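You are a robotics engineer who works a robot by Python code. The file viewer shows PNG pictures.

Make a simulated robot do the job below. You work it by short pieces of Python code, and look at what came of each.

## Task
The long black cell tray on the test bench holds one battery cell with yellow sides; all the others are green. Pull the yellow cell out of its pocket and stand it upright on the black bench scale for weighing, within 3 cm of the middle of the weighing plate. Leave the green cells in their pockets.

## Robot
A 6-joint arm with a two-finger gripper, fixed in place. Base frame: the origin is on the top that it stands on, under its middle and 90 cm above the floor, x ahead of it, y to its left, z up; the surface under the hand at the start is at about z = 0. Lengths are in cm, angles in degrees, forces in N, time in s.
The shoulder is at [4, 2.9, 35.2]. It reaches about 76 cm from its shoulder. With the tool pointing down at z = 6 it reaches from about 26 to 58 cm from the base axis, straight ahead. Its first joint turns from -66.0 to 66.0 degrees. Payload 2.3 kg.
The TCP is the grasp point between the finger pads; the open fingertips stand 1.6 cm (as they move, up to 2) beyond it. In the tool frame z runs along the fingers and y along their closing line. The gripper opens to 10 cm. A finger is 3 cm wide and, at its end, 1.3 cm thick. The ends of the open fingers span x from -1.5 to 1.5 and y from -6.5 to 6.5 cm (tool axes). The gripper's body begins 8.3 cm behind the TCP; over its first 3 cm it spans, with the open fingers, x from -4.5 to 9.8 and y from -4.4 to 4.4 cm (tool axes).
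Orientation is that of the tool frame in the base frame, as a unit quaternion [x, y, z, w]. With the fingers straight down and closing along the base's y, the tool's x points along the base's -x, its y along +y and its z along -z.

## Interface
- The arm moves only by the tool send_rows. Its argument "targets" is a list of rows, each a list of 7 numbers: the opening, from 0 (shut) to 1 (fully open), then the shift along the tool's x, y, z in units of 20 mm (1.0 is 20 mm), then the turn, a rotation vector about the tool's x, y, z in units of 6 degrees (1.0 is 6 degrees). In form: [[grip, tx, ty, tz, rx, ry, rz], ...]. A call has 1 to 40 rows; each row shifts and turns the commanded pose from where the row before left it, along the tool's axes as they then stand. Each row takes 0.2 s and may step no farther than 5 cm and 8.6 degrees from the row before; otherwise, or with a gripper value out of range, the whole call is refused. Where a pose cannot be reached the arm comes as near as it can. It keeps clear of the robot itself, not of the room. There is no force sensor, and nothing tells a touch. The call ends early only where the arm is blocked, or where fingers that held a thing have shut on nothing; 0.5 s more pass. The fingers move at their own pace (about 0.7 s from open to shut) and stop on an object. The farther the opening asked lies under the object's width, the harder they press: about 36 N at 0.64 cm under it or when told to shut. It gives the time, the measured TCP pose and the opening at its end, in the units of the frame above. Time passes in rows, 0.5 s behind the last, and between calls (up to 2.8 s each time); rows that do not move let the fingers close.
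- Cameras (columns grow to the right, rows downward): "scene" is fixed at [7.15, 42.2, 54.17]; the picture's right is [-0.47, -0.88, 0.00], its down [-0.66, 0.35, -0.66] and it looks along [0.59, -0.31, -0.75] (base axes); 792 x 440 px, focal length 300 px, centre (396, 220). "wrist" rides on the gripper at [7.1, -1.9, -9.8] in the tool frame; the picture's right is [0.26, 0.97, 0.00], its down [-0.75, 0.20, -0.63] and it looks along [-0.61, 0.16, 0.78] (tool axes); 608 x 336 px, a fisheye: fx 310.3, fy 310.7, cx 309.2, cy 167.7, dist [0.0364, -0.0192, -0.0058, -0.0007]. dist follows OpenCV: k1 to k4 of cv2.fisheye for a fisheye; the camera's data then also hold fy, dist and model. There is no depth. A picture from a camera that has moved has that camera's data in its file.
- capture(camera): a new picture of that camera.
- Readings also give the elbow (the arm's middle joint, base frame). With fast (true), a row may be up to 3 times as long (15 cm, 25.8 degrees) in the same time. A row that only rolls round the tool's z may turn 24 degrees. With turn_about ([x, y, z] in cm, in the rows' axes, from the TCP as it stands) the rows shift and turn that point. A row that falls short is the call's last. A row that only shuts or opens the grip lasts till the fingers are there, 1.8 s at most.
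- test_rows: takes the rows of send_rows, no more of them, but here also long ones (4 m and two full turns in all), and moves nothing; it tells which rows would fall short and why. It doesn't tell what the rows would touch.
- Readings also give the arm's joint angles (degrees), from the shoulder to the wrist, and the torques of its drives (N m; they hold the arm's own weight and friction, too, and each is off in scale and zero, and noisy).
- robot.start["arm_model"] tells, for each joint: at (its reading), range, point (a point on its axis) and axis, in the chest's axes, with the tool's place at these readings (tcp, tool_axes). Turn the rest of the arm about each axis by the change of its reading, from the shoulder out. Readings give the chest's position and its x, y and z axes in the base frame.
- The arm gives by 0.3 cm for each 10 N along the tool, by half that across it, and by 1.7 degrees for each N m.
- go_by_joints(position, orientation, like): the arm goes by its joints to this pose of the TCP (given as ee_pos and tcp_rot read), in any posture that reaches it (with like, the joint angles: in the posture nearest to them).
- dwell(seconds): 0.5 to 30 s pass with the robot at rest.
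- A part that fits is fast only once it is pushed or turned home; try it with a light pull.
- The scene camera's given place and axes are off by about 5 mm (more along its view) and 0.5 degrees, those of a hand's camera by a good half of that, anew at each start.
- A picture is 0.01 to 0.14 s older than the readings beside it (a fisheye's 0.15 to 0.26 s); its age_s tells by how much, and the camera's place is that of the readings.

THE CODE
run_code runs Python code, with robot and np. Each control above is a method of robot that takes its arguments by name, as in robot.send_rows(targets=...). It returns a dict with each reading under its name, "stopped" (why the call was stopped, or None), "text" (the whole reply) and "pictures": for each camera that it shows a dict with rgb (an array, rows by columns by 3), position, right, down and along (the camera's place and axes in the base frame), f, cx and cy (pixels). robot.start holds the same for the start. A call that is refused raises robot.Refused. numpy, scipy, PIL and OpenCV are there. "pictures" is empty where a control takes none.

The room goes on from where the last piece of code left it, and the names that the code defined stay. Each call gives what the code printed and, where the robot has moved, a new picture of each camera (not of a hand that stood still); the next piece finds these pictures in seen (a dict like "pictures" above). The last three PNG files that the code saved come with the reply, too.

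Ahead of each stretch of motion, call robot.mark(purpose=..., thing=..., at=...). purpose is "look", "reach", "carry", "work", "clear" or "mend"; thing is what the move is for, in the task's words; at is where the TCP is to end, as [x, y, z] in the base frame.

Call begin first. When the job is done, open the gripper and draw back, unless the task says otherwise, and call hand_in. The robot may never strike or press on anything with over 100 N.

Request:
begin()

```text
The code runs in /workdir/runs/start0.
clock: 0.0
ee_pos: [26.28, 19.33, 27.55]
tcp_rot: [0.0, 1.0, 0.0, 0.0]
width: 10.01
joint angles: [-36.1, 11.0, 0.0, 122.8, 0.0, 46.2, 36.1]
joint torques: [-1.31, -5.4, -0.24, -3.26, -0.04, 0.02, -0.1]
elbow: [10.98, 7.81, 63.91]
chest position: [-0.05, -0.04, 35.21]
chest axes: [[1.0, -0.0002, 0.0], [0.0002, 1.0, 0.0], [0.0, 0.0, 1.0]]
at 0 s; pictures: scene, wrist
```

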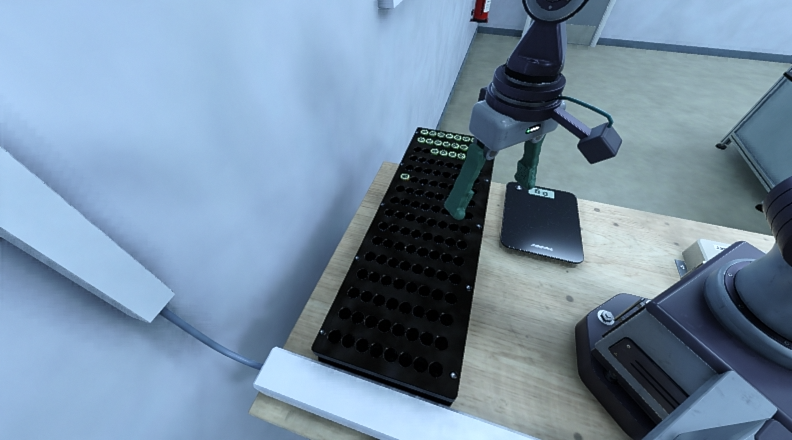

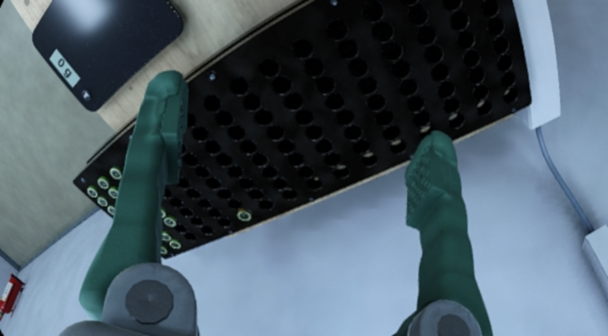

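```python
from PIL import Image
import cv2, os
print(os.getcwd())
S=robot.start
print({k:v for k,v in S.items() if k not in('pictures',)})
for k,p in S['pictures'].items():
    print(k,{a:b for a,b in p.items() if a!='rgb'})
def crop(p,box,s,name):
    im=Image.fromarray(p['rgb']).crop(box)
    im=im.resize((int(im.width*s),int(im.height*s)),Image.BICUBIC); im.save(name)
crop(S['pictures']['scene'],(380,110,520,220),8,'a.png')
crop(S['pictures']['wrist'],(60,140,280,280),5,'b.png')
crop(S['pictures']['scene'],(280,100,620,420),3,'c.png')
```

```text
/workdir/runs/start0
{'stopped': None, 'text': 'clock: 0.0\nee_pos: [26.28, 19.33, 27.55]\ntcp_rot: [0.0, 1.0, 0.0, 0.0]\nwidth: 10.01\njoint angles: [-36.1, 11.0, 0.0, 122.8, 0.0, 46.2, 36.1]\njoint torques: [-1.31, -5.4, -0.24, -3.26, -0.04, 0.02, -0.1]\nelbow: [10.98, 7.81, 63.91]\nchest position: [-0.05, -0.04, 35.21]\nchest axes: [[1.0, -0.0002, 0.0], [0.0002, 1.0, 0.0], [0.0, 0.0, 1.0]]', 'clock': 0.0, 'ee_pos': [26.28, 19.33, 27.55], 'tcp_rot': [0.0, 1.0, 0.0, 0.0], 'width': 10.01, 'joint angles': [-36.1, 11.0, 0.0, 122.8, 0.0, 46.2, 36.1], 'joint torques': [-1.31, -5.4, -0.24, -3.26, -0.04, 0.02, -0.1], 'elbow': [10.98, 7.81, 63.91], 'chest position': [-0.05, -0.04, 35.21], 'chest axes': [[1.0, -0.0002, 0.0], [0.0002, 1.0, 0.0], [0.0, 0.0, 1.0]], 'arm_model': {'at': [-36.12, 11.03, 0.0, 122.78, 0.0, 46.19, 36.14], 'range': [[-64.0, 64.0], [-84.0, 118.0], [0.0, 0.0], [2.0, 147.0], [-164.0, 164.0], [-115.0, 115.0], [-172.0, 172.0]], 'point': [[0.0, 0.0, -11.2], [4.04, 2.95, 0.0], [5.42, 3.95, 8.75], [10.7, 7.8, 28.65], [16.69, 12.18, 25.15], [26.32, 19.2, 13.71], [26.32, 19.2, 7.41]], 'axis': [[0.0, 0.0, -1.0], [-0.5894, 0.8078, 0.0], [0.0, 0.0, 0.0], [-0.5894, 0.8078, 0.0], [0.5829, 0.4253, -0.6923], [-0.5894, 0.8078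, 0.0], [0.0, 0.0, -1.0]], 'slides': [False, False, False, False, False, False, False], 'tcp': [26.32, 19.2, -7.59], 'tool_axes': [[-1.0, 0.0003, 0.0], [0.0003, 1.0, 0.0], [0.0, 0.0, -1.0]]}}
scene {'position': array([ 7.15, 42.2 , 54.17]), 'right': array([-0.4698, -0.8828,  0.    ]), 'down': array([-0.6598,  0.3511, -0.6644]), 'along': array([ 0.5865, -0.3121, -0.7474]), 'f': 300.3, 'cx': 396.0, 'cy': 220.0, 'age_s': 0.117}
wrist {'position': array([19.29, 17.27, 37.43]), 'right': array([-2.559e-01,  9.667e-01,  6.000e-04]), 'down': array([0.75  , 0.1981, 0.6311]), 'along': array([ 0.61  ,  0.162 , -0.7757]), 'f': 310.3, 'cx': 309.2, 'cy': 167.7, 'fy': 310.7, 'dist': array([ 0.0364, -0.0192, -0.0058, -0.0007]), 'model': 'fisheye', 'age_s': 0.251}
at 0 s; pictures: a.png, b.png, c.png
```

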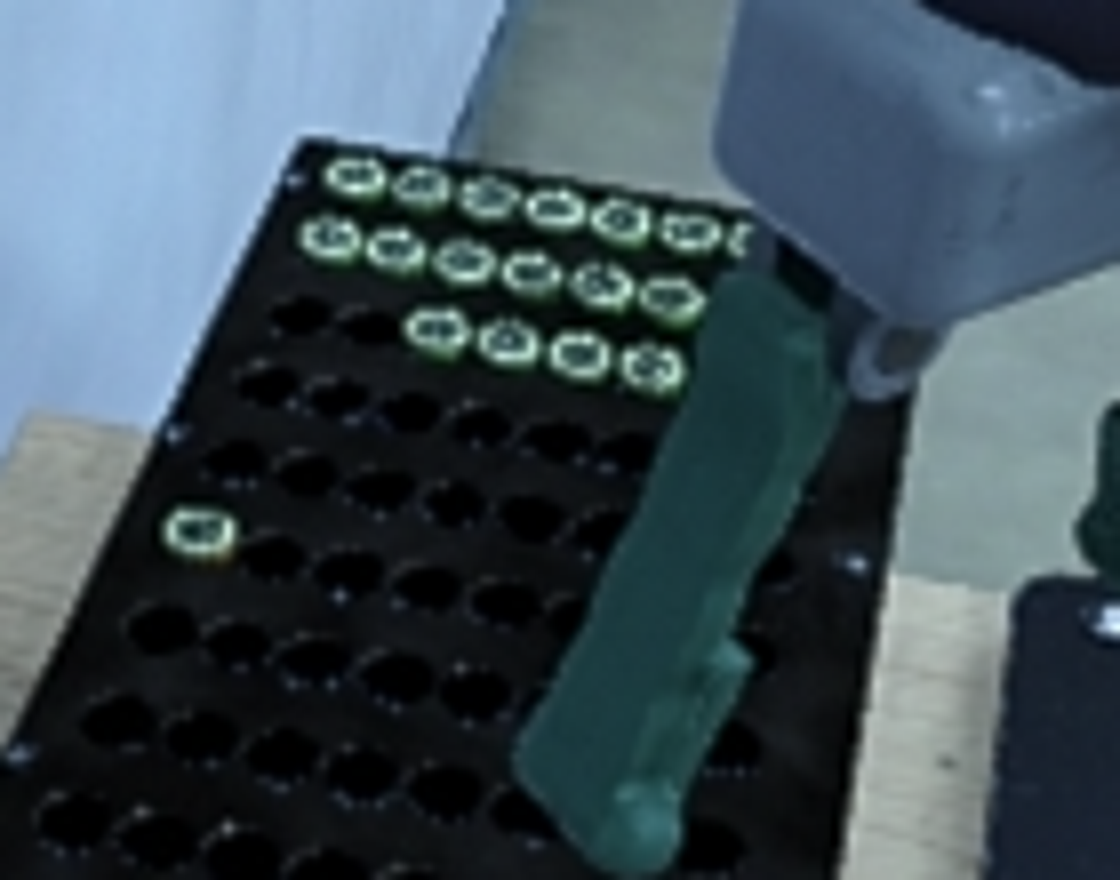

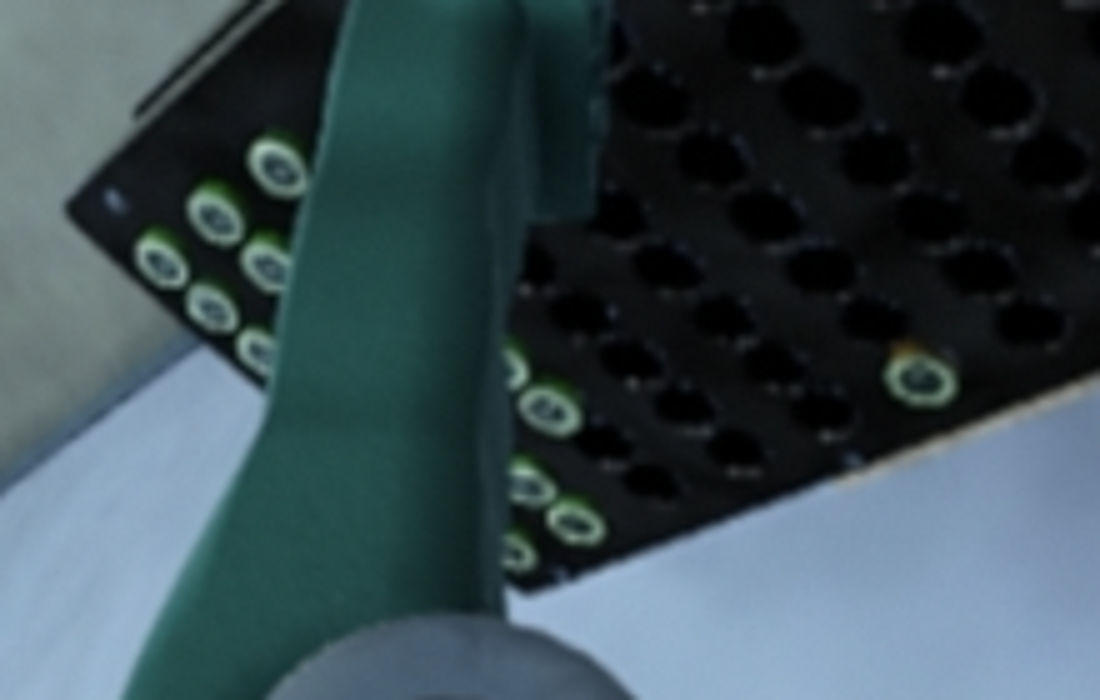

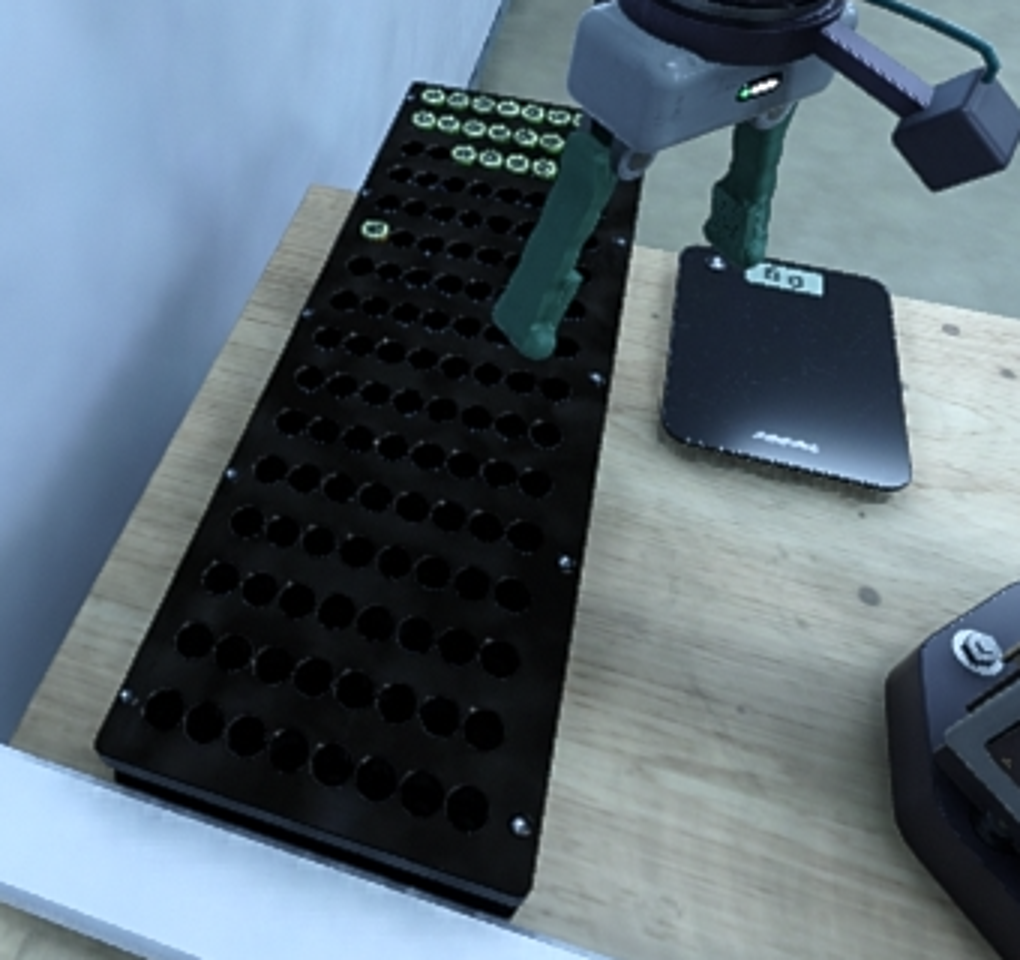

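```python
from scipy.spatial.transform import Rotation as R
def ray(p,uv):
    u,v=uv
    if p.get('model')=='fisheye':
        K=np.array([[p['f'],0,p['cx']],[0,p['fy'],p['cy']],[0,0,1.]])
        xd=(u-p['cx'])/p['f']; yd=(v-p['cy'])/p['fy']; td=np.hypot(xd,yd); t=td
        k=p['dist']
        for _ in range(30):
            t=td/(1+k[0]*t**2+k[1]*t**4+k[2]*t**6+k[3]*t**8)
        s=np.sin(t)/max(td,1e-9)
        d=np.array([xd*s,yd*s,np.cos(t)])
    else:
        d=np.array([(u-p['cx'])/p['f'],(v-p['cy'])/p['f'],1])
    d=d[0]*p['right']+d[1]*p['down']+d[2]*p['along']
    return np.array(p['position'],float),d/np.linalg.norm(d)
def proj(p,X):
    d=np.array(X,float)-p['position']; x,y,z=d@p['right'],d@p['down'],d@p['along']
    if p.get('model')=='fisheye':
        r=np.hypot(x,y); t=np.arctan2(r,z);k=p['dist']
        td=t*(1+k[0]*t**2+k[1]*t**4+k[2]*t**6+k[3]*t**8)
        return np.array([p['cx']+p['f']*td*x/r,p['cy']+p['fy']*td*y/r])
    return np.array([p['cx']+p['f']*x/z,p['cy']+p['f']*y/z])
def tri(*obs):
    A=np.zeros((3,3));b=np.zeros(3);rs=[ray(p,uv) for p,uv in obs]
    for o,d in rs:
        M=np.eye(3)-np.outer(d,d);A+=M;b+=M@o
    X=np.linalg.solve(A,b)
    return X.round(2),[round(float(np.linalg.norm(np.cross(X-o,d))),2) for o,d in rs]
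def onz(p,uv,z):
    o,d=ray(p,uv);return (o+d*(z-o[2])/d[2]).round(2)
sc=S['pictures']['scene'];wr=S['pictures']['wrist']
ys=(380+200/8-.5,110+530/8-.5);yw=(60+921/5-.5,140+380/5-.5)
print('yellow',tri((sc,ys),(wr,yw)))
print('far corner',tri((sc,(380+300/8-.5,110+138/8-.5)),(wr,(60+525/5-.5,140+595/5-.5))))
print('screw',tri((sc,(380+175/8-.5,110+433/8-.5)),(wr,(60+851/5-.5,140+462/5-.5))))
print('screw',tri((sc,(380+295/8-.5,110+179/8-.5)),(wr,(60+564/5-.5,140+575/5-.5))))
print('green',tri((sc,(380+328/8-.5,110+237/8-.5)),(wr,(60+577/5-.5,140+522/5-.5))))
print('green',tri((sc,(380+437/8-.5,110+328/8-.5)),(wr,(60+550/5-.5,140+409/5-.5))))
crop(sc,(480,160,610,280),8,'a.png')
crop(wr,(10,0,230,130),5,'b.png')
crop(wr,(0,0,608,336),2,'c.png')
```

```text
yellow (array([51.09, 16.57, 10.76]), [0.62, 0.62])
far corner (array([67.51,  3.81, 10.21]), [0.79, 0.79])
screw (array([55.6 , 14.94, 10.4 ]), [0.61, 0.61])
screw (array([64.74,  5.64, 10.73]), [0.79, 0.79])
green (array([61.44,  6.36, 10.71]), [0.78, 0.78])
green (array([55.63,  6.01, 10.89]), [0.72, 0.72])
at 0 s; pictures: a.png, b.png, c.png
```

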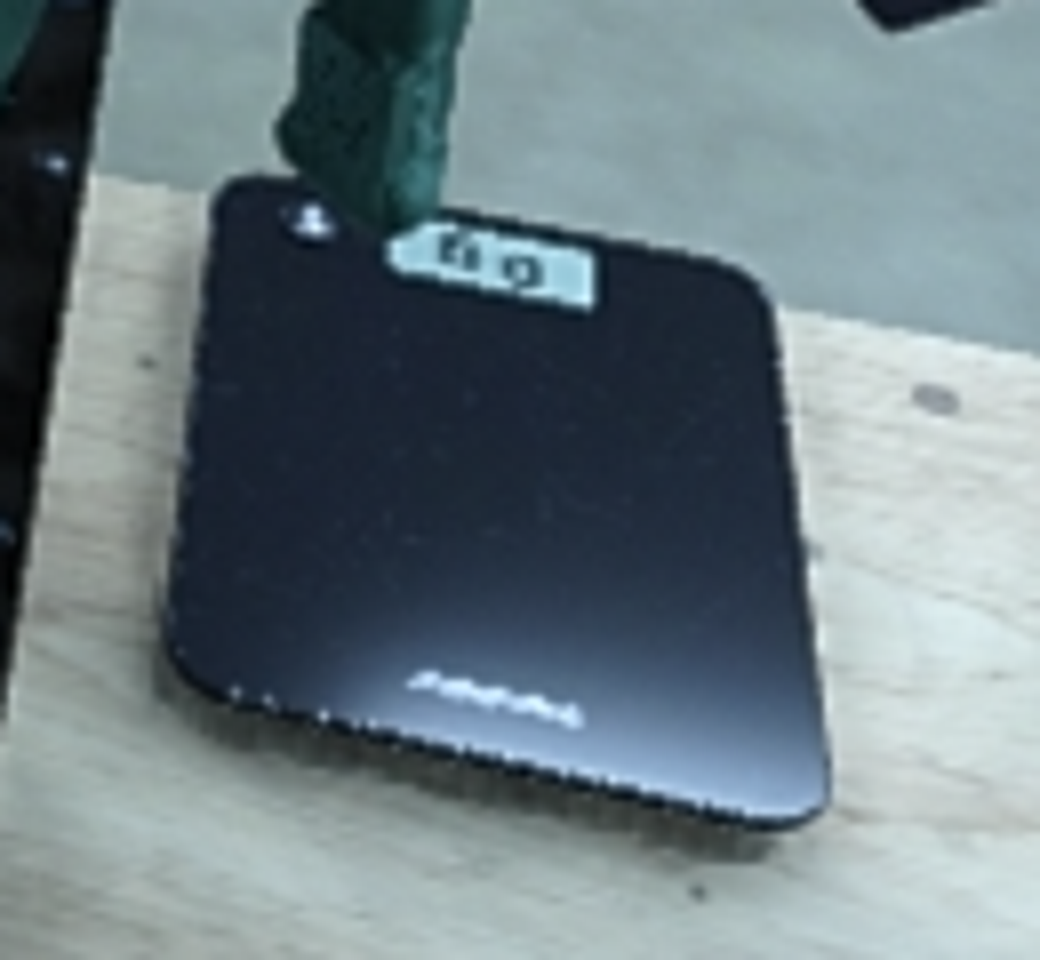

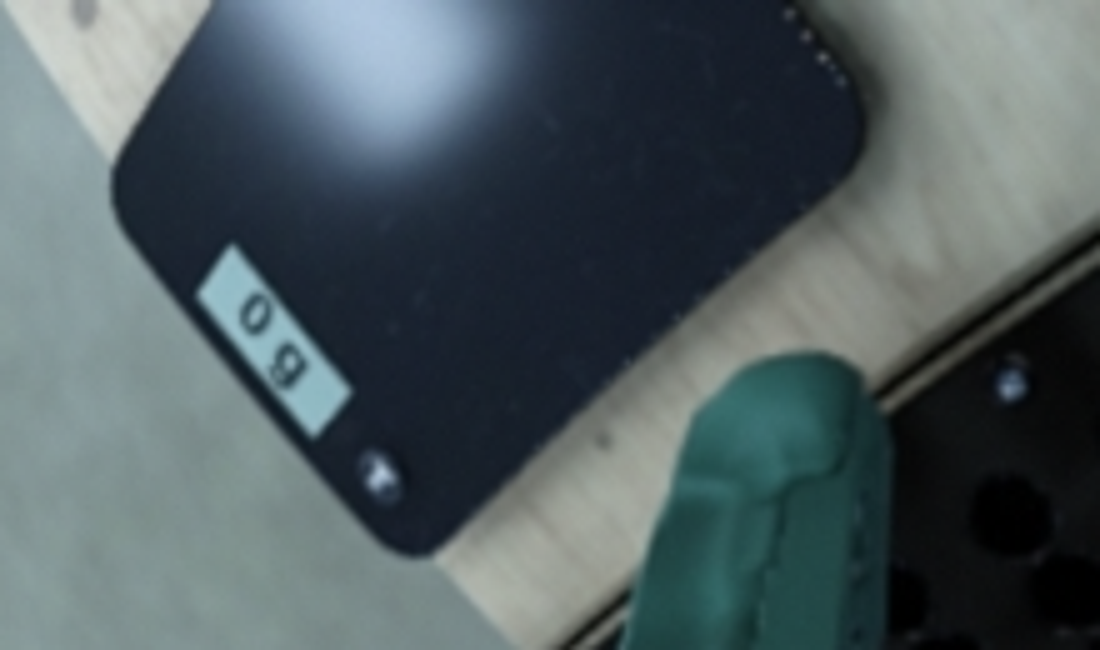

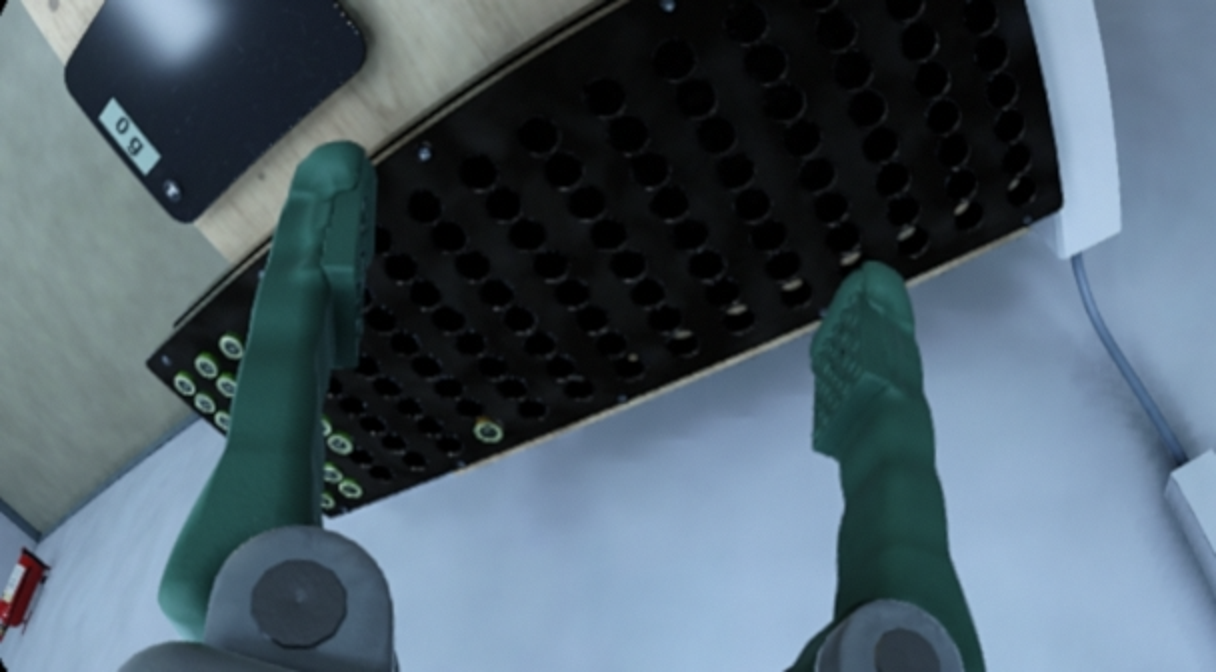

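```python
def A(x,y): return (480+x/8-.5,160+y/8-.5)
def B(x,y): return (10+x/5-.5,y/5-.5)
print('T btn',tri((sc,A(310,218)),(wr,B(380,477))))
print('disp c1',tri((sc,A(595,310)),(wr,B(233,243))))
print('disp c2',tri((sc,A(594,250)),(wr,B(195,293))))
print('knot',tri((sc,A(147,361)),(wr,B(603,440))))
print('knot2',tri((sc,A(935,399)),(wr,B(84,10))))
print('screw',tri((sc,(280+597/3-.5,100+378/3-.5)),(wr,B(1011,383))))
print('screw',tri((sc,(280+566/3-.5,100+563/3-.5)),(wr,(668/2-.5,5/2-.5))))
print('screw',tri((sc,(280+127/3-.5,100+696/3-.5)),(wr,(1028/2-.5,220/2-.5))))
print('screw',tri((sc,(280+306/3-.5,100+313/3-.5)),(wr,(622/2-.5,399/2-.5))))
print('wall',onz(sc,(438,125),-90),onz(sc,(476,32),-90))
print('table',onz(sc,(383,162),0),onz(sc,(250,412),0),onz(sc,(770,235),0))
for z in (2,3):
  print([onz(sc,A(*q),z) for q in [(215,165),(775,265),(840,840),(155,690)]])
```

```text
T btn (array([37.39, -4.15, 10.1 ]), [0.32, 0.32])
disp c1 (array([30.86, -6.61, 11.56]), [0.12, 0.12])
disp c2 (array([31.21, -6.01, 13.53]), [0.02, 0.02])
knot (array([37.75, -0.06,  6.21]), [0.33, 0.33])
knot2 (array([ 26.67, -16.68,   7.02]), [0.51, 0.51])
screw (array([31.9 , 11.38, 11.44]), [0.27, 0.27])
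screw (array([22.94, 20.37, 10.38]), [0.15, 0.15])
screw (array([27.2 , 43.75,  9.69]), [0.39, 0.39])
screw (array([46.4 , 24.5 , 10.03]), [0.55, 0.55])
wall [ 202.93 -104.5   -90.  ] [ 387.48 -291.45  -90.  ]
table [71.4 12.3  0. ] [25.31 57.99  0.  ] [  4.96 -54.54   0.  ]
[array([ 46.84, -11.87,   2.  ]), array([ 34.83, -24.21,   2.  ]), array([19.1 , -8.02,  2.  ]), array([31.08,  4.3 ,  2.  ])]
[array([ 46.07, -10.83,   3.  ]), array([ 34.3 , -22.94,   3.  ]), array([18.88, -7.06,  3.  ]), array([30.62,  5.02,  3.  ])]
at 0 s; pictures: none, as the robot has not moved
```

```python
cmd={'p':np.array(S['ee_pos'],float),'R':R.from_quat(S['tcp_rot']),'g':1.0}
def rows_path(pts,g=None,Rt=None,step=2.2,n=None):
    P=np.array([cmd['p']]+[np.array(q,float) for q in pts])
    seg=np.linalg.norm(np.diff(P,axis=0),axis=1);L=np.r_[0,np.cumsum(seg)]
    n=n or max(2,int(np.ceil(L[-1]/step)))
    g=cmd['g'] if g is None else g
    Rt=Rt or cmd['R']; rv=(cmd['R'].inv()*Rt).as_rotvec()
    rows=[];p0=cmd['p'];R0=cmd['R']
    for i in range(1,n+1):
        t=i/n;s=t*t*(3-2*t)
        p=np.array([np.interp(s*L[-1],L,P[:,k]) for k in range(3)]);Ri=cmd['R']*R.from_rotvec(rv*s)
        rows.append([float(cmd['g']+(g-cmd['g'])*s)]+list(R0.inv().apply(p-p0)/2)+list(np.degrees((R0.inv()*Ri).as_rotvec())/6))
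        p0,R0=p,Ri
    return [[float(x) for x in r] for r in rows],dict(p=P[-1],R=Rt,g=g)
log=[]
def go(pts,**k):
    rows,new=rows_path(pts,**k)
    r=robot.send_rows(targets=rows);cmd.update(new);print(r['text'],'\nstopped',r['stopped'],'cmd',cmd['p']);log.append(r);return r
rows,_=rows_path([[50,16.4,19]],g=.45)
print(robot.test_rows(targets=rows)['text'])
robot.mark(purpose='reach',thing='yellow cell',at=[50,16.4,19])
r=go([[50,16.4,19]],g=.45)
```

```text
every row is in reach
clock: 2.8
ee_pos: [50.05, 16.08, 19.11]
tcp_rot: [0.0, 1.0, 0.0, -0.001]
width: 4.57
joint angles: [-18.0, 53.7, 0.0, 67.4, 0.1, 59.0, 17.9]
joint torques: [-1.19, -10.5, -0.22, -3.47, -0.13, -0.06, -0.1]
elbow: [28.95, 9.59, 50.99]
joints allow a turn about the tool's z of: [150.0, -190.0]
chest position: [-0.05, -0.04, 35.21]
chest axes: [[1.0, 0.0, 0.0], [0.0, 1.0, 0.0], [0.0, 0.0, 1.0]] 
stopped None cmd [50.  16.4 19. ]
at 3 s; pictures: scene, wrist
```

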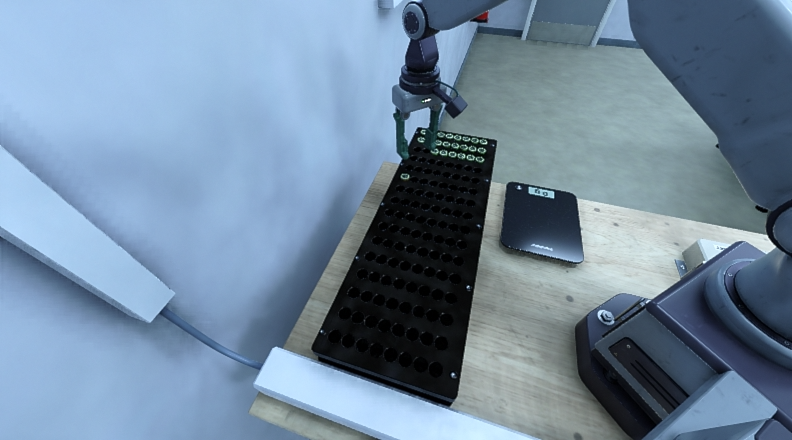

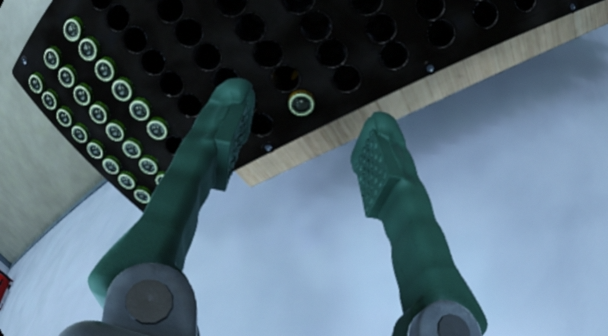

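```python
def cap(cam,n=6):
    ps=[robot.capture(camera=cam) for _ in range(n)]
    p=dict(ps[-1]['pictures'][cam]);p['rgb']=np.mean([q['pictures'][cam]['rgb'].astype(float) for q in ps],0).round().astype(np.uint8)
    print(ps[-1]['text'][:200]);return p
w1=cap('wrist');s1=cap('scene')
print(w1['position'],seen['wrist']['position'])
def cropg(p,box,s,name,gam=.6):
    q={'rgb':(255*(p['rgb']/255.)**gam).astype(np.uint8)};crop(q,box,s,name)
cropg(w1,(250,50,370,160),9,'a.png')
cropg(w1,(0,0,220,220),5,'b.png')
cropg(s1,(380,100,510,200),9,'c.png')
```

```text
taken
taken
[42.96 14.15 28.74] [42.96 14.15 28.74]
at 3 s; pictures: a.png, b.png, c.png
```

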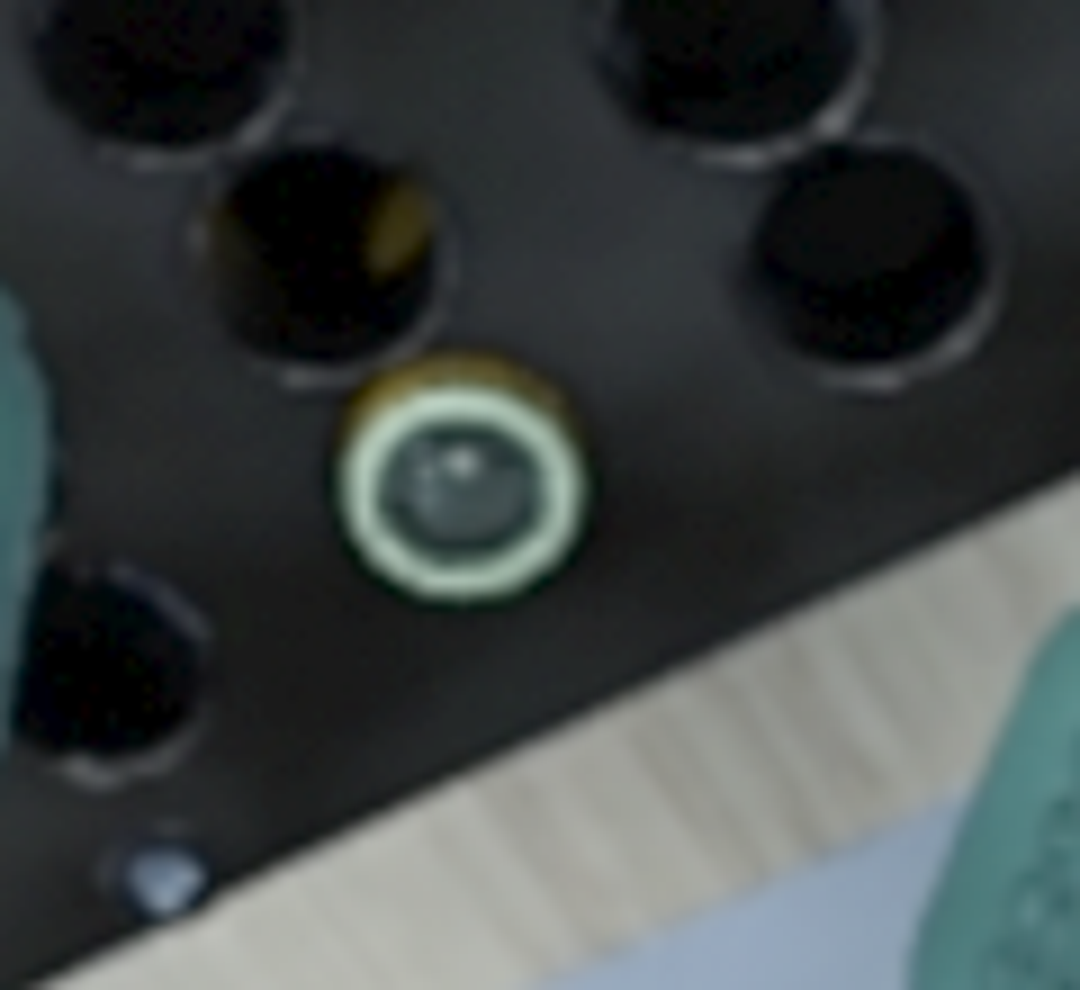

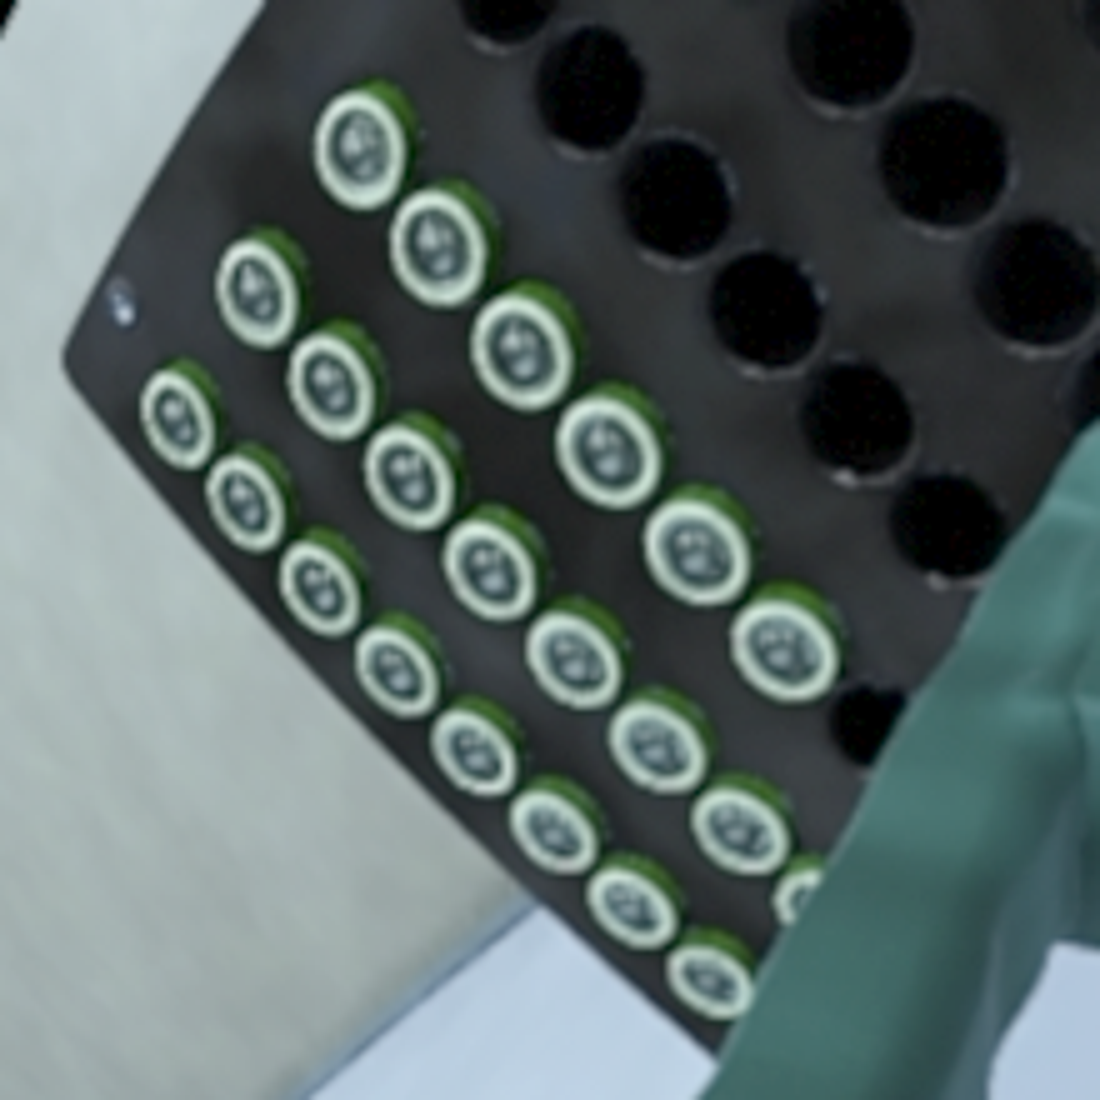

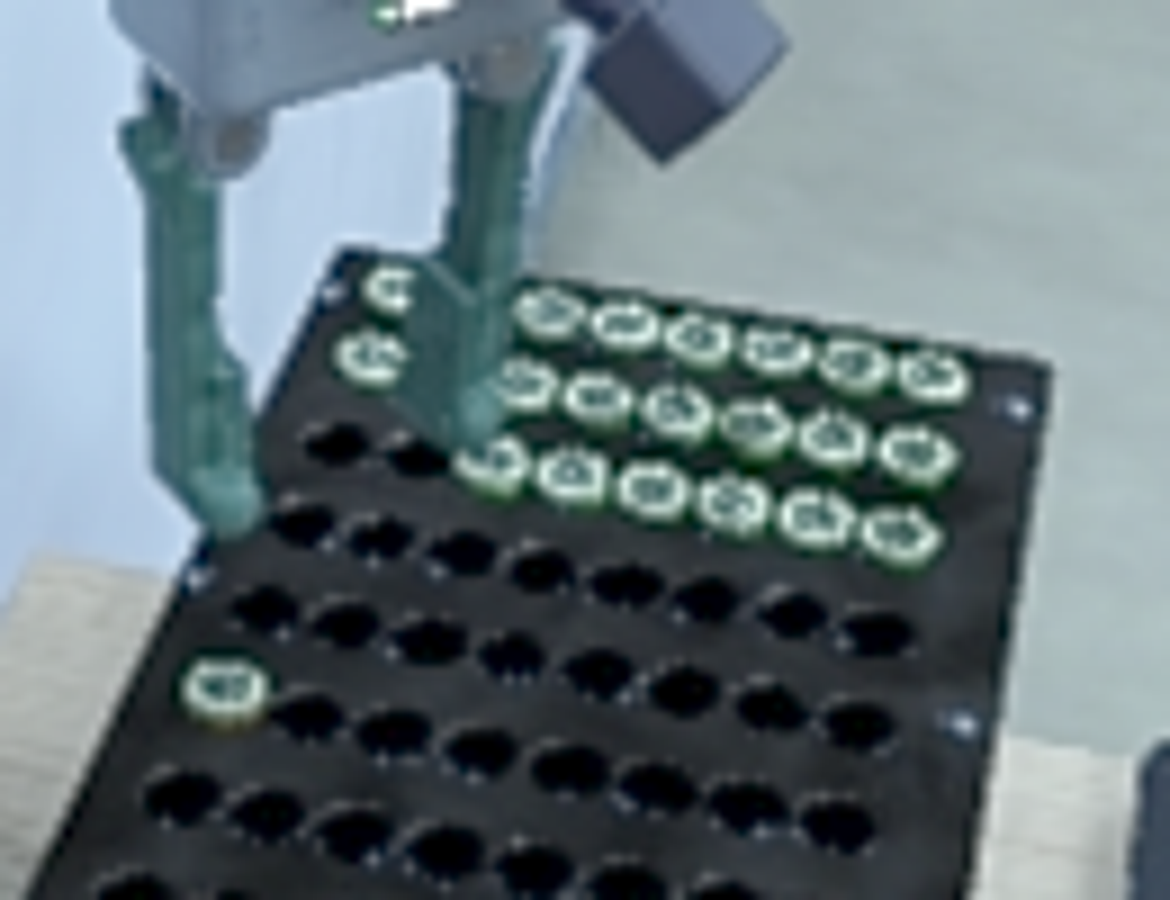

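```python
from scipy.optimize import least_squares
def C(x0,y0,s): return lambda x,y:(x0+x/s-.5,y0+y/s-.5)
a1=C(250,50,9);b1=C(0,0,5);c1=C(380,100,9);a0=C(380,110,8);b0=C(60,140,5)
views={'w0':wr,'w1':w1,'s':s1}
obs=[] # view, kind, key, uv
def add(v,kind,f,d):
    for k,q in d.items(): obs.append((v,kind,k,np.array(f(*q))))
add('w1','cell',a1,{(5,0):(462,493)})
add('w1','cell',b1,{(2,7):(360,151),(2,6):(438,248),(2,5):(522,351),(2,4):(609,452),(2,3):(697,552),(2,2):(785,650),
 (1,7):(257,294),(1,6):(331,387),(1,5):(409,479),(1,4):(490,571),(1,3):(574,659),(1,2):(658,747),(1,1):(741,830),
 (0,7):(177,419),(0,6):(246,503),(0,5):(320,589),(0,4):(397,672),(0,3):(475,754),(0,2):(554,832),(0,1):(633,908),(0,0):(710,980)})
add('w0','cell',b0,{(5,0):(921,380),(1,0):(577,522),(2,2):(550,409),(2,7):(277,168),(1,7):(216,216),(0,7):(160,262),(0,6):(211,309)})
add('s','cell',c1,{(5,0):(226,686),(2,7):(900,533),(2,6):(816,517),(2,5):(733,503),(2,4):(654,488),(2,3):(573,473),(1,7):(917,451),(1,6):(834,436),(1,5):(756,423),(1,4):(677,409),(1,3):(598,396),(0,7):(933,376),(0,6):(854,363),(0,5):(777,350),(0,4):(700,337),(0,3):(626,323),(0,2):(551,311)})
add('s','cell',a0,{(0,0):(356,175),(0,1):(422,186),(1,0):(328,237),(1,1):(396,249),(1,2):(464,260),(2,2):(437,328)})
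add('w1','pt',a1,{'sA':(163,878)});add('w0','pt',b0,{'sA':(851,462),'sB':(115,200)});add('w1','pt',b1,{'sB':(120,302)});add('s','pt',c1,{'sA':(198,575),'sB':(1017,406)})
print(tri((wr,b0(921,380)),(w1,a1(462,493))),tri((wr,b0(851,462)),(w1,a1(163,878))))
def adj(p,e):
    M=np.array([p['right'],p['down'],p['along']]).T
    M2=M@R.from_rotvec(np.radians(e[3:6])).as_matrix()
    q=dict(p);q['position']=p['position']+M@e[:3];q['right'],q['down'],q['along']=M2.T;return q
def grid(x,k,z):
    c,s=np.cos(x[2]),np.sin(x[2]);i,j=k
    u=np.array([-c,-s]);v=np.array([-s,c])
    return np.r_[x[:2]+u*j*x[3]+v*(i-5)*x[4],z]
def solve(verbose=True):
    names=sorted({o[2] for o in obs if o[1]=='pt'})
    wv=[v for v in views if v[0]=='w']
    x0=np.r_[51,16.5,np.pi/4,2.2,3.6,10.5,10,np.zeros(12)]
    for n in names: x0=np.r_[x0,tri(*[(views[o[0]],o[3]) for o in obs if o[2]==n])[0]]
    n0=len(x0);x0=np.r_[x0,np.zeros(6*len(wv))]
    def cams(x):
        return {v:(adj(p,x[7:13]+x[n0+6*wv.index(v):n0+6*wv.index(v)+6]) if v[0]=='w' else adj(p,x[13:19])) for v,p in views.items()}
    def res(x):
        V=cams(x);r=[]
        for v,kind,k,uv in obs:
            X=grid(x,k,x[5]) if kind=='cell' else grid(x,k,x[6]) if kind=='hole' else x[19+3*names.index(k):22+3*names.index(k)]
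            r+=list((proj(V[v],X)-uv)/(0.3 if kind=='cell' else .6))
        return np.r_[r,x[7:10]/.2,x[10:13]/.3,x[13:16]/np.array([.5,.5,.8]),x[16:19]/.5,(x[5]-x[6]-.6)/2,x[n0:]/np.tile([.04]*3+[.07]*3,len(wv))]
    o=least_squares(res,x0);x=o.x;sd=np.sqrt(np.diag(np.linalg.inv(o.jac.T@o.jac)))
    np.set_printoptions(suppress=True,precision=3)
    print('rms',np.sqrt(np.mean(o.fun**2)),'\ngrid',x[:7],sd[:7],'\nwrist',x[7:13],sd[7:13],'\nscene',x[13:19])
    for i,n in enumerate(names):print(n,x[19+3*i:22+3*i],sd[19+3*i:22+3*i])
    print(x[n0:].reshape(-1,6))
    return x,cams(x)
X,V=solve()
```

```text
(array([53.61, 16.48,  7.72]), [0.13, 0.13]) (array([58.23, 14.75,  7.61]), [0.12, 0.12])
rms 0.45931325547704543 
grid [53.675 16.194  0.785  2.293  3.912  7.712  7.112] [0.21  0.205 0.003 0.01  0.018 0.226 2.013] 
wrist [-0.13   0.061 -0.028  0.02  -0.224  0.29 ] [0.191 0.19  0.194 0.103 0.137 0.171] 
scene [-0.467  0.762 -0.462 -0.516 -0.301 -0.074]
sA [58.324 14.449  7.586] [0.276 0.214 0.302]
sB [ 53.805 -10.208   7.712] [0.261 0.296 0.285]
[[-0.016 -0.01   0.007  0.013 -0.031 -0.008]
 [ 0.011  0.013 -0.008 -0.012  0.019  0.024]]
at 3 s; pictures: none, as the robot has not moved
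```

```python
def projN(p,P):
    d=P-p['position'];x,y,z=d@p['right'],d@p['down'],d@p['along']
    if p.get('model')=='fisheye':
        r=np.hypot(x,y)+1e-9;t=np.arctan2(r,z);k=p['dist'];td=t*(1+k[0]*t**2+k[1]*t**4+k[2]*t**6+k[3]*t**8)
        return np.stack([p['cx']+p['f']*td*x/r,p['cy']+p['fy']*td*y/r],-1)
    return np.stack([p['cx']+p['f']*x/z,p['cy']+p['f']*y/z],-1)
def rect(p,c,half,z,ppc=80):
    n=int(2*half*ppc);g=(np.arange(n)+.5)/ppc-half
    U,W=np.meshgrid(g,g)
    P=np.stack([c[0]+W,c[1]+U,np.full_like(U,z)],-1) # image down=+x, right=+y
    uv=projN(p,P).astype(np.float32)
    return cv2.remap(p['rgb'],uv[...,0],uv[...,1],cv2.INTER_CUBIC)
c=(51.5,15.5);half=6;ppc=90
im=rect(V['w1'],c,half,7.1,ppc);im=(255*np.clip(im/160.,0,1)**.55).astype(np.uint8).copy()
for i in range(3,9):
  for j in range(0,5):
    g=grid(X,(i,j),0);u=(g[1]-c[1]+half)*ppc;v=(g[0]-c[0]+half)*ppc
    cv2.circle(im,(int(u),int(v)),int(.95*ppc),(255,0,0),1);cv2.circle(im,(int(u),int(v)),2,(255,0,0),-1)
Image.fromarray(im).save('a.png')
c=(52,1);half=7;ppc=75
im=rect(V['w1'],c,half,7.1,ppc);im=(255*np.clip(im/160.,0,1)**.55).astype(np.uint8).copy()
for i in range(0,9):
  for j in range(0,8):
    g=grid(X,(i,j),0);u=(g[1]-c[1]+half)*ppc;v=(g[0]-c[0]+half)*ppc
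    cv2.circle(im,(int(u),int(v)),int(.95*ppc),(255,0,0),1);cv2.circle(im,(int(u),int(v)),2,(255,0,0),-1)
Image.fromarray(im).save('b.png')
cropg(w1,(150,50,450,250),4,'c.png')
```

```text
at 3 s; pictures: a.png, b.png, c.png
```

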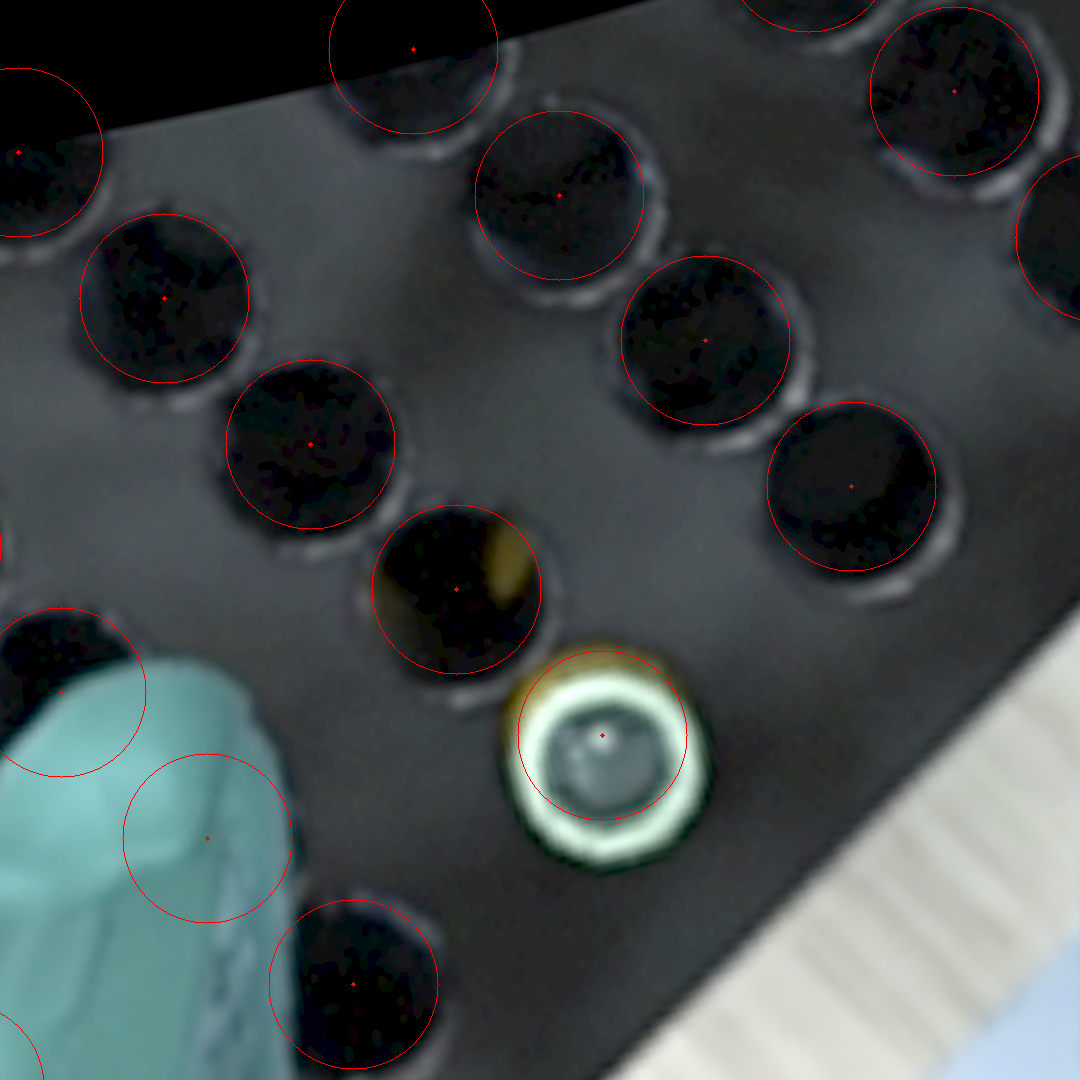

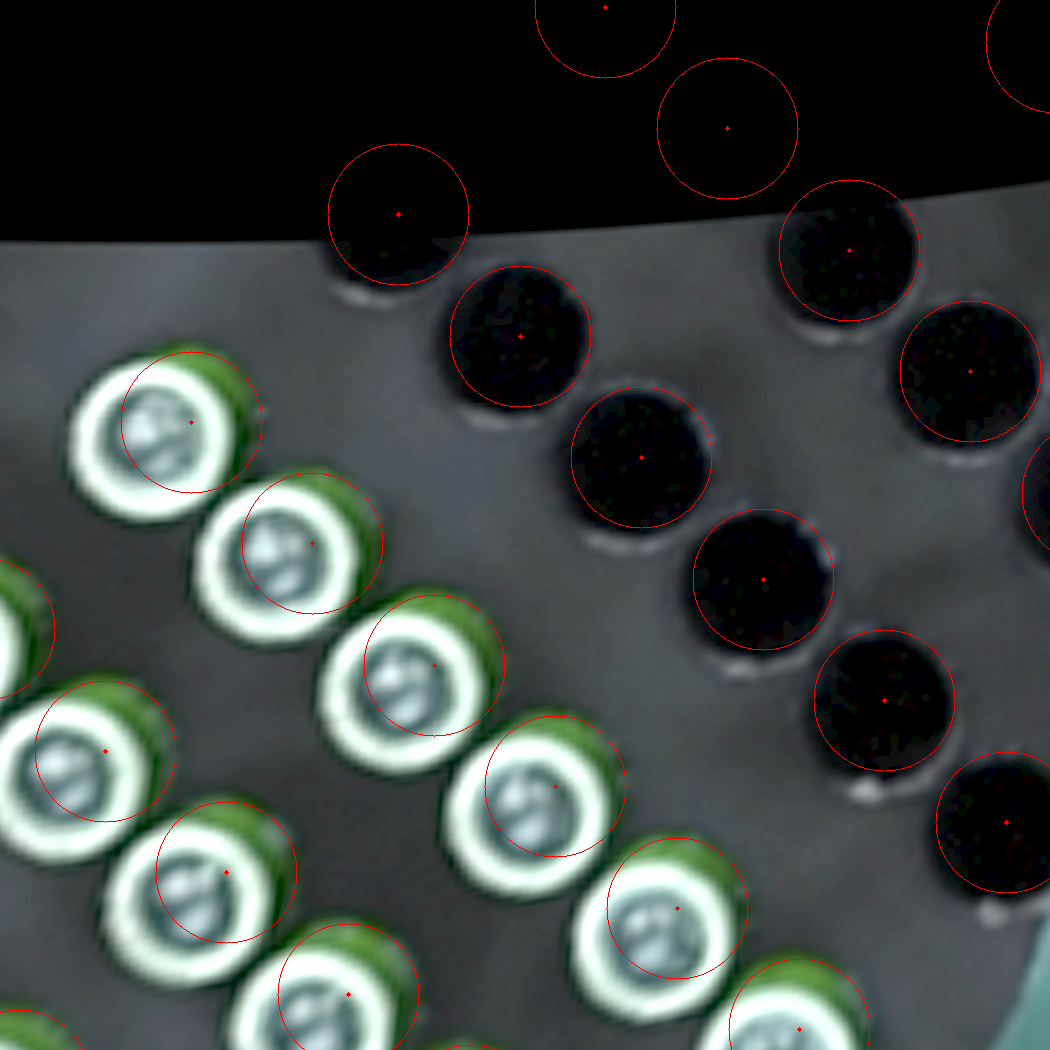

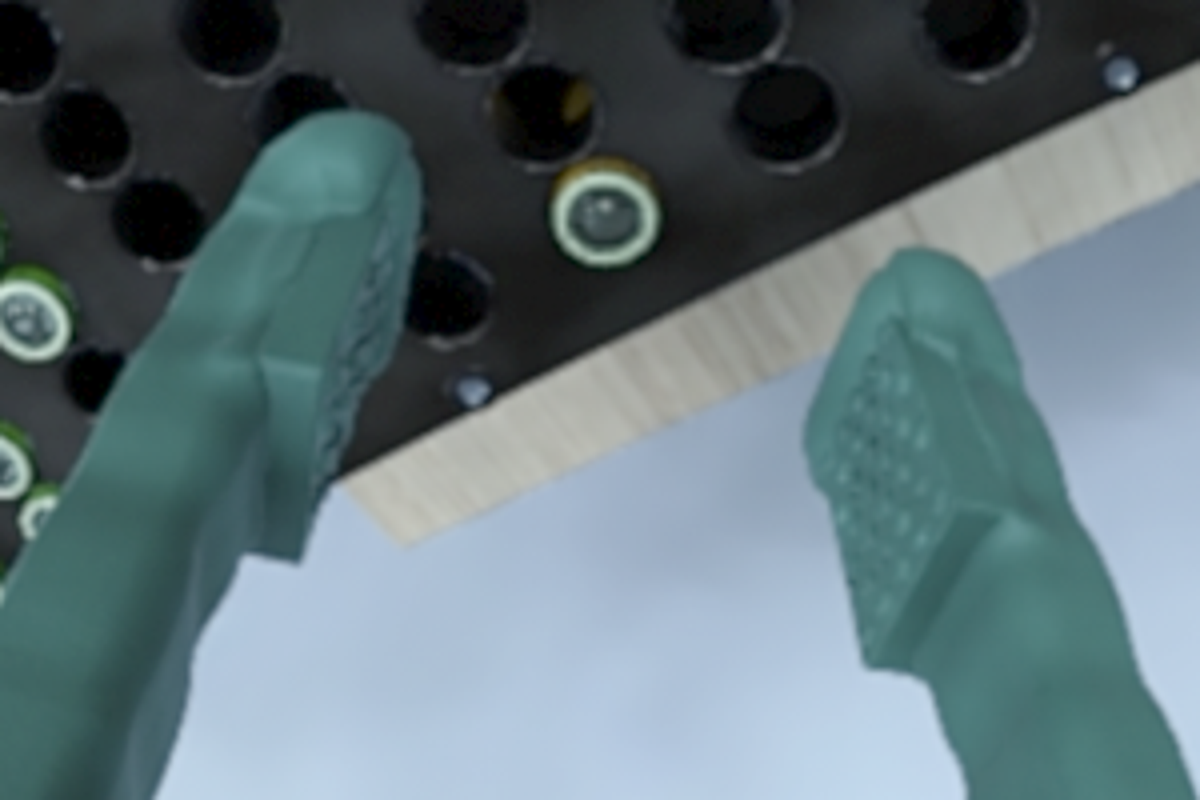

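```python
AM=S['arm_model']
def fk(q):
    p=np.array(AM['tcp'],float);M=np.array(AM['tool_axes']).T
    for i in reversed(range(7)):
        ax=np.array(AM['axis'][i],float)
        if not ax.any():continue
        Q=R.from_rotvec(ax/np.linalg.norm(ax)*np.radians(q[i]-AM['at'][i])).as_matrix();o=np.array(AM['point'][i])
        p=o+Q@(p-o);M=Q@M
    return p+[0,0,35.2],M
print(fk(S['joint angles']));print(fk(r['joint angles']))
for p in (wr,w1):print(p['position'],p['right'],p['down'],p['along'])
save=dict(cmd)
rows,n1=rows_path([[53.7,16.4,13],[53.7,16.4,9]]);cmd.update(n1)
rows2,n2=rows_path([[53.7,16.4,19]]);cmd.update(save)
print(robot.test_rows(targets=rows+rows2)['text'])
rr=robot.capture(camera='scene');print(rr.keys())
```

```text
(array([26.317, 19.184, 27.618]), array([[-1., -0., -0.],
       [-0.,  1., -0.],
       [ 0., -0., -1.]]))
(array([50.01 , 16.275, 19.062]), array([[-1.   , -0.001, -0.002],
       [-0.001,  1.   ,  0.001],
       [ 0.002,  0.001, -1.   ]]))
[19.29 17.27 37.43] [-0.256  0.967  0.001] [0.75  0.198 0.631] [ 0.61   0.162 -0.776]
[42.96 14.15 28.74] [-0.259  0.966  0.   ] [0.752 0.201 0.628] [ 0.607  0.163 -0.778]
every row is in reach
dict_keys(['stopped', 'text', 'taken', 'pictures'])
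at 3 s; pictures: scene, wrist
```

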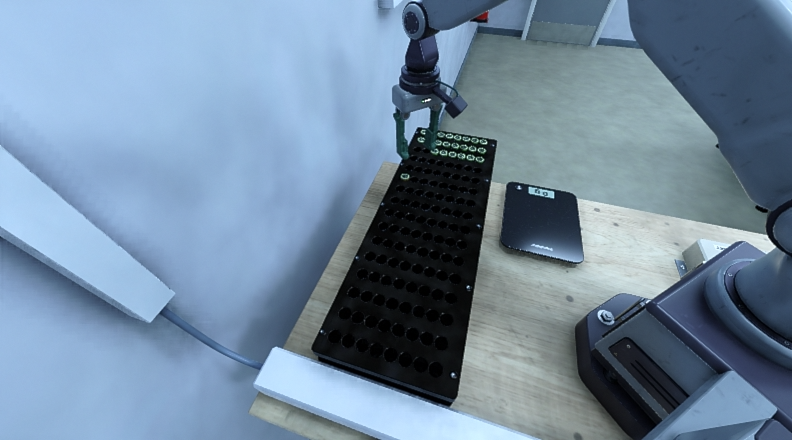

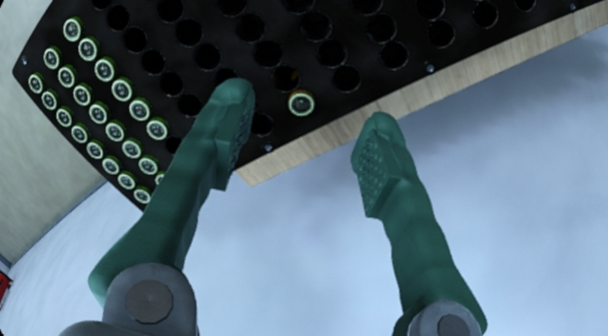

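```python
cmd['p']=np.array([50.04,16.27,19.06])
ang=np.radians(15);til=np.radians(39.0)
mr=np.array([np.sin(ang),np.cos(ang),0]);h=np.array([-np.cos(ang),np.sin(ang),0]);ma=h*np.sin(til)+np.array([0,0,np.cos(til)]);md=np.cross(ma,mr)
print(mr,md,ma)
M0=np.diag([-1.,1,-1])
def repose(p,pos,M=M0):
    q=dict(p);q['position']=np.array(pos)+M@np.array([7.08,-1.9,-9.8]);q['right']=M@mr;q['down']=M@md;q['along']=M@ma;return q
views['w0']=repose(wr,[26.32,19.2,27.61]);views['w1']=repose(w1,[50.02,16.27,19.06])
X,V=solve()
tgt=np.r_[X[:2],10.1];print(tgt)
assert abs(X[5]-7.7)<.3
robot.mark(purpose='reach',thing='yellow cell',at=[float(v) for v in tgt])
r=go([tgt+[-.8,0,4.5],tgt+[0,0,2],tgt],g=.32,n=8)
print(fk(r['joint angles'])[0])
w2=cap('wrist');s2=cap('scene')
cropg(w2,(200,70,420,230),5,'a.png')
cropg(s2,(370,130,450,200),12,'b.png')
```

```text
[0.259 0.966 0.   ] [-0.751  0.201 -0.629] [-0.608  0.163  0.777]
rms 0.479578690499246 
grid [53.674 16.444  0.789  2.292  3.913  7.814  7.214] [0.21  0.205 0.003 0.01  0.018 0.226 2.013] 
wrist [-0.145  0.059 -0.027 -0.084 -0.103  0.165] [0.191 0.19  0.194 0.103 0.137 0.17 ] 
scene [-0.54   0.799 -0.574 -0.499 -0.401 -0.21 ]
sA [58.365 14.709  7.643] [0.277 0.214 0.303]
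sB [53.874 -9.916  7.843] [0.261 0.294 0.284]
[[-0.012  0.021 -0.008 -0.073 -0.046 -0.008]
 [ 0.006 -0.019  0.007  0.068  0.04   0.017]]
[53.674 16.444 10.1  ]
clock: 4.6
ee_pos: [53.63, 16.47, 9.99]
tcp_rot: [-0.001, 1.0, 0.001, 0.001]
width: 3.29
joint angles: [-17.0, 72.0, 0.0, 49.7, 0.1, 58.2, 16.9]
joint torques: [-1.24, -11.88, -0.24, -3.69, -0.06, -0.06, -0.11]
elbow: [32.8, 9.93, 41.95]
joints allow a turn about the tool's z of: [150.0, -190.0]
chest position: [-0.05, -0.04, 35.21]
chest axes: [[1.0, 0.0, 0.0], [0.0, 1.0, 0.0], [0.0, 0.0, 1.0]] 
stopped None cmd [53.674 16.444 10.1  ]
[53.67  16.434 10.049]
taken
taken
at 5 s; pictures: scene, wrist, a.png, b.png
```

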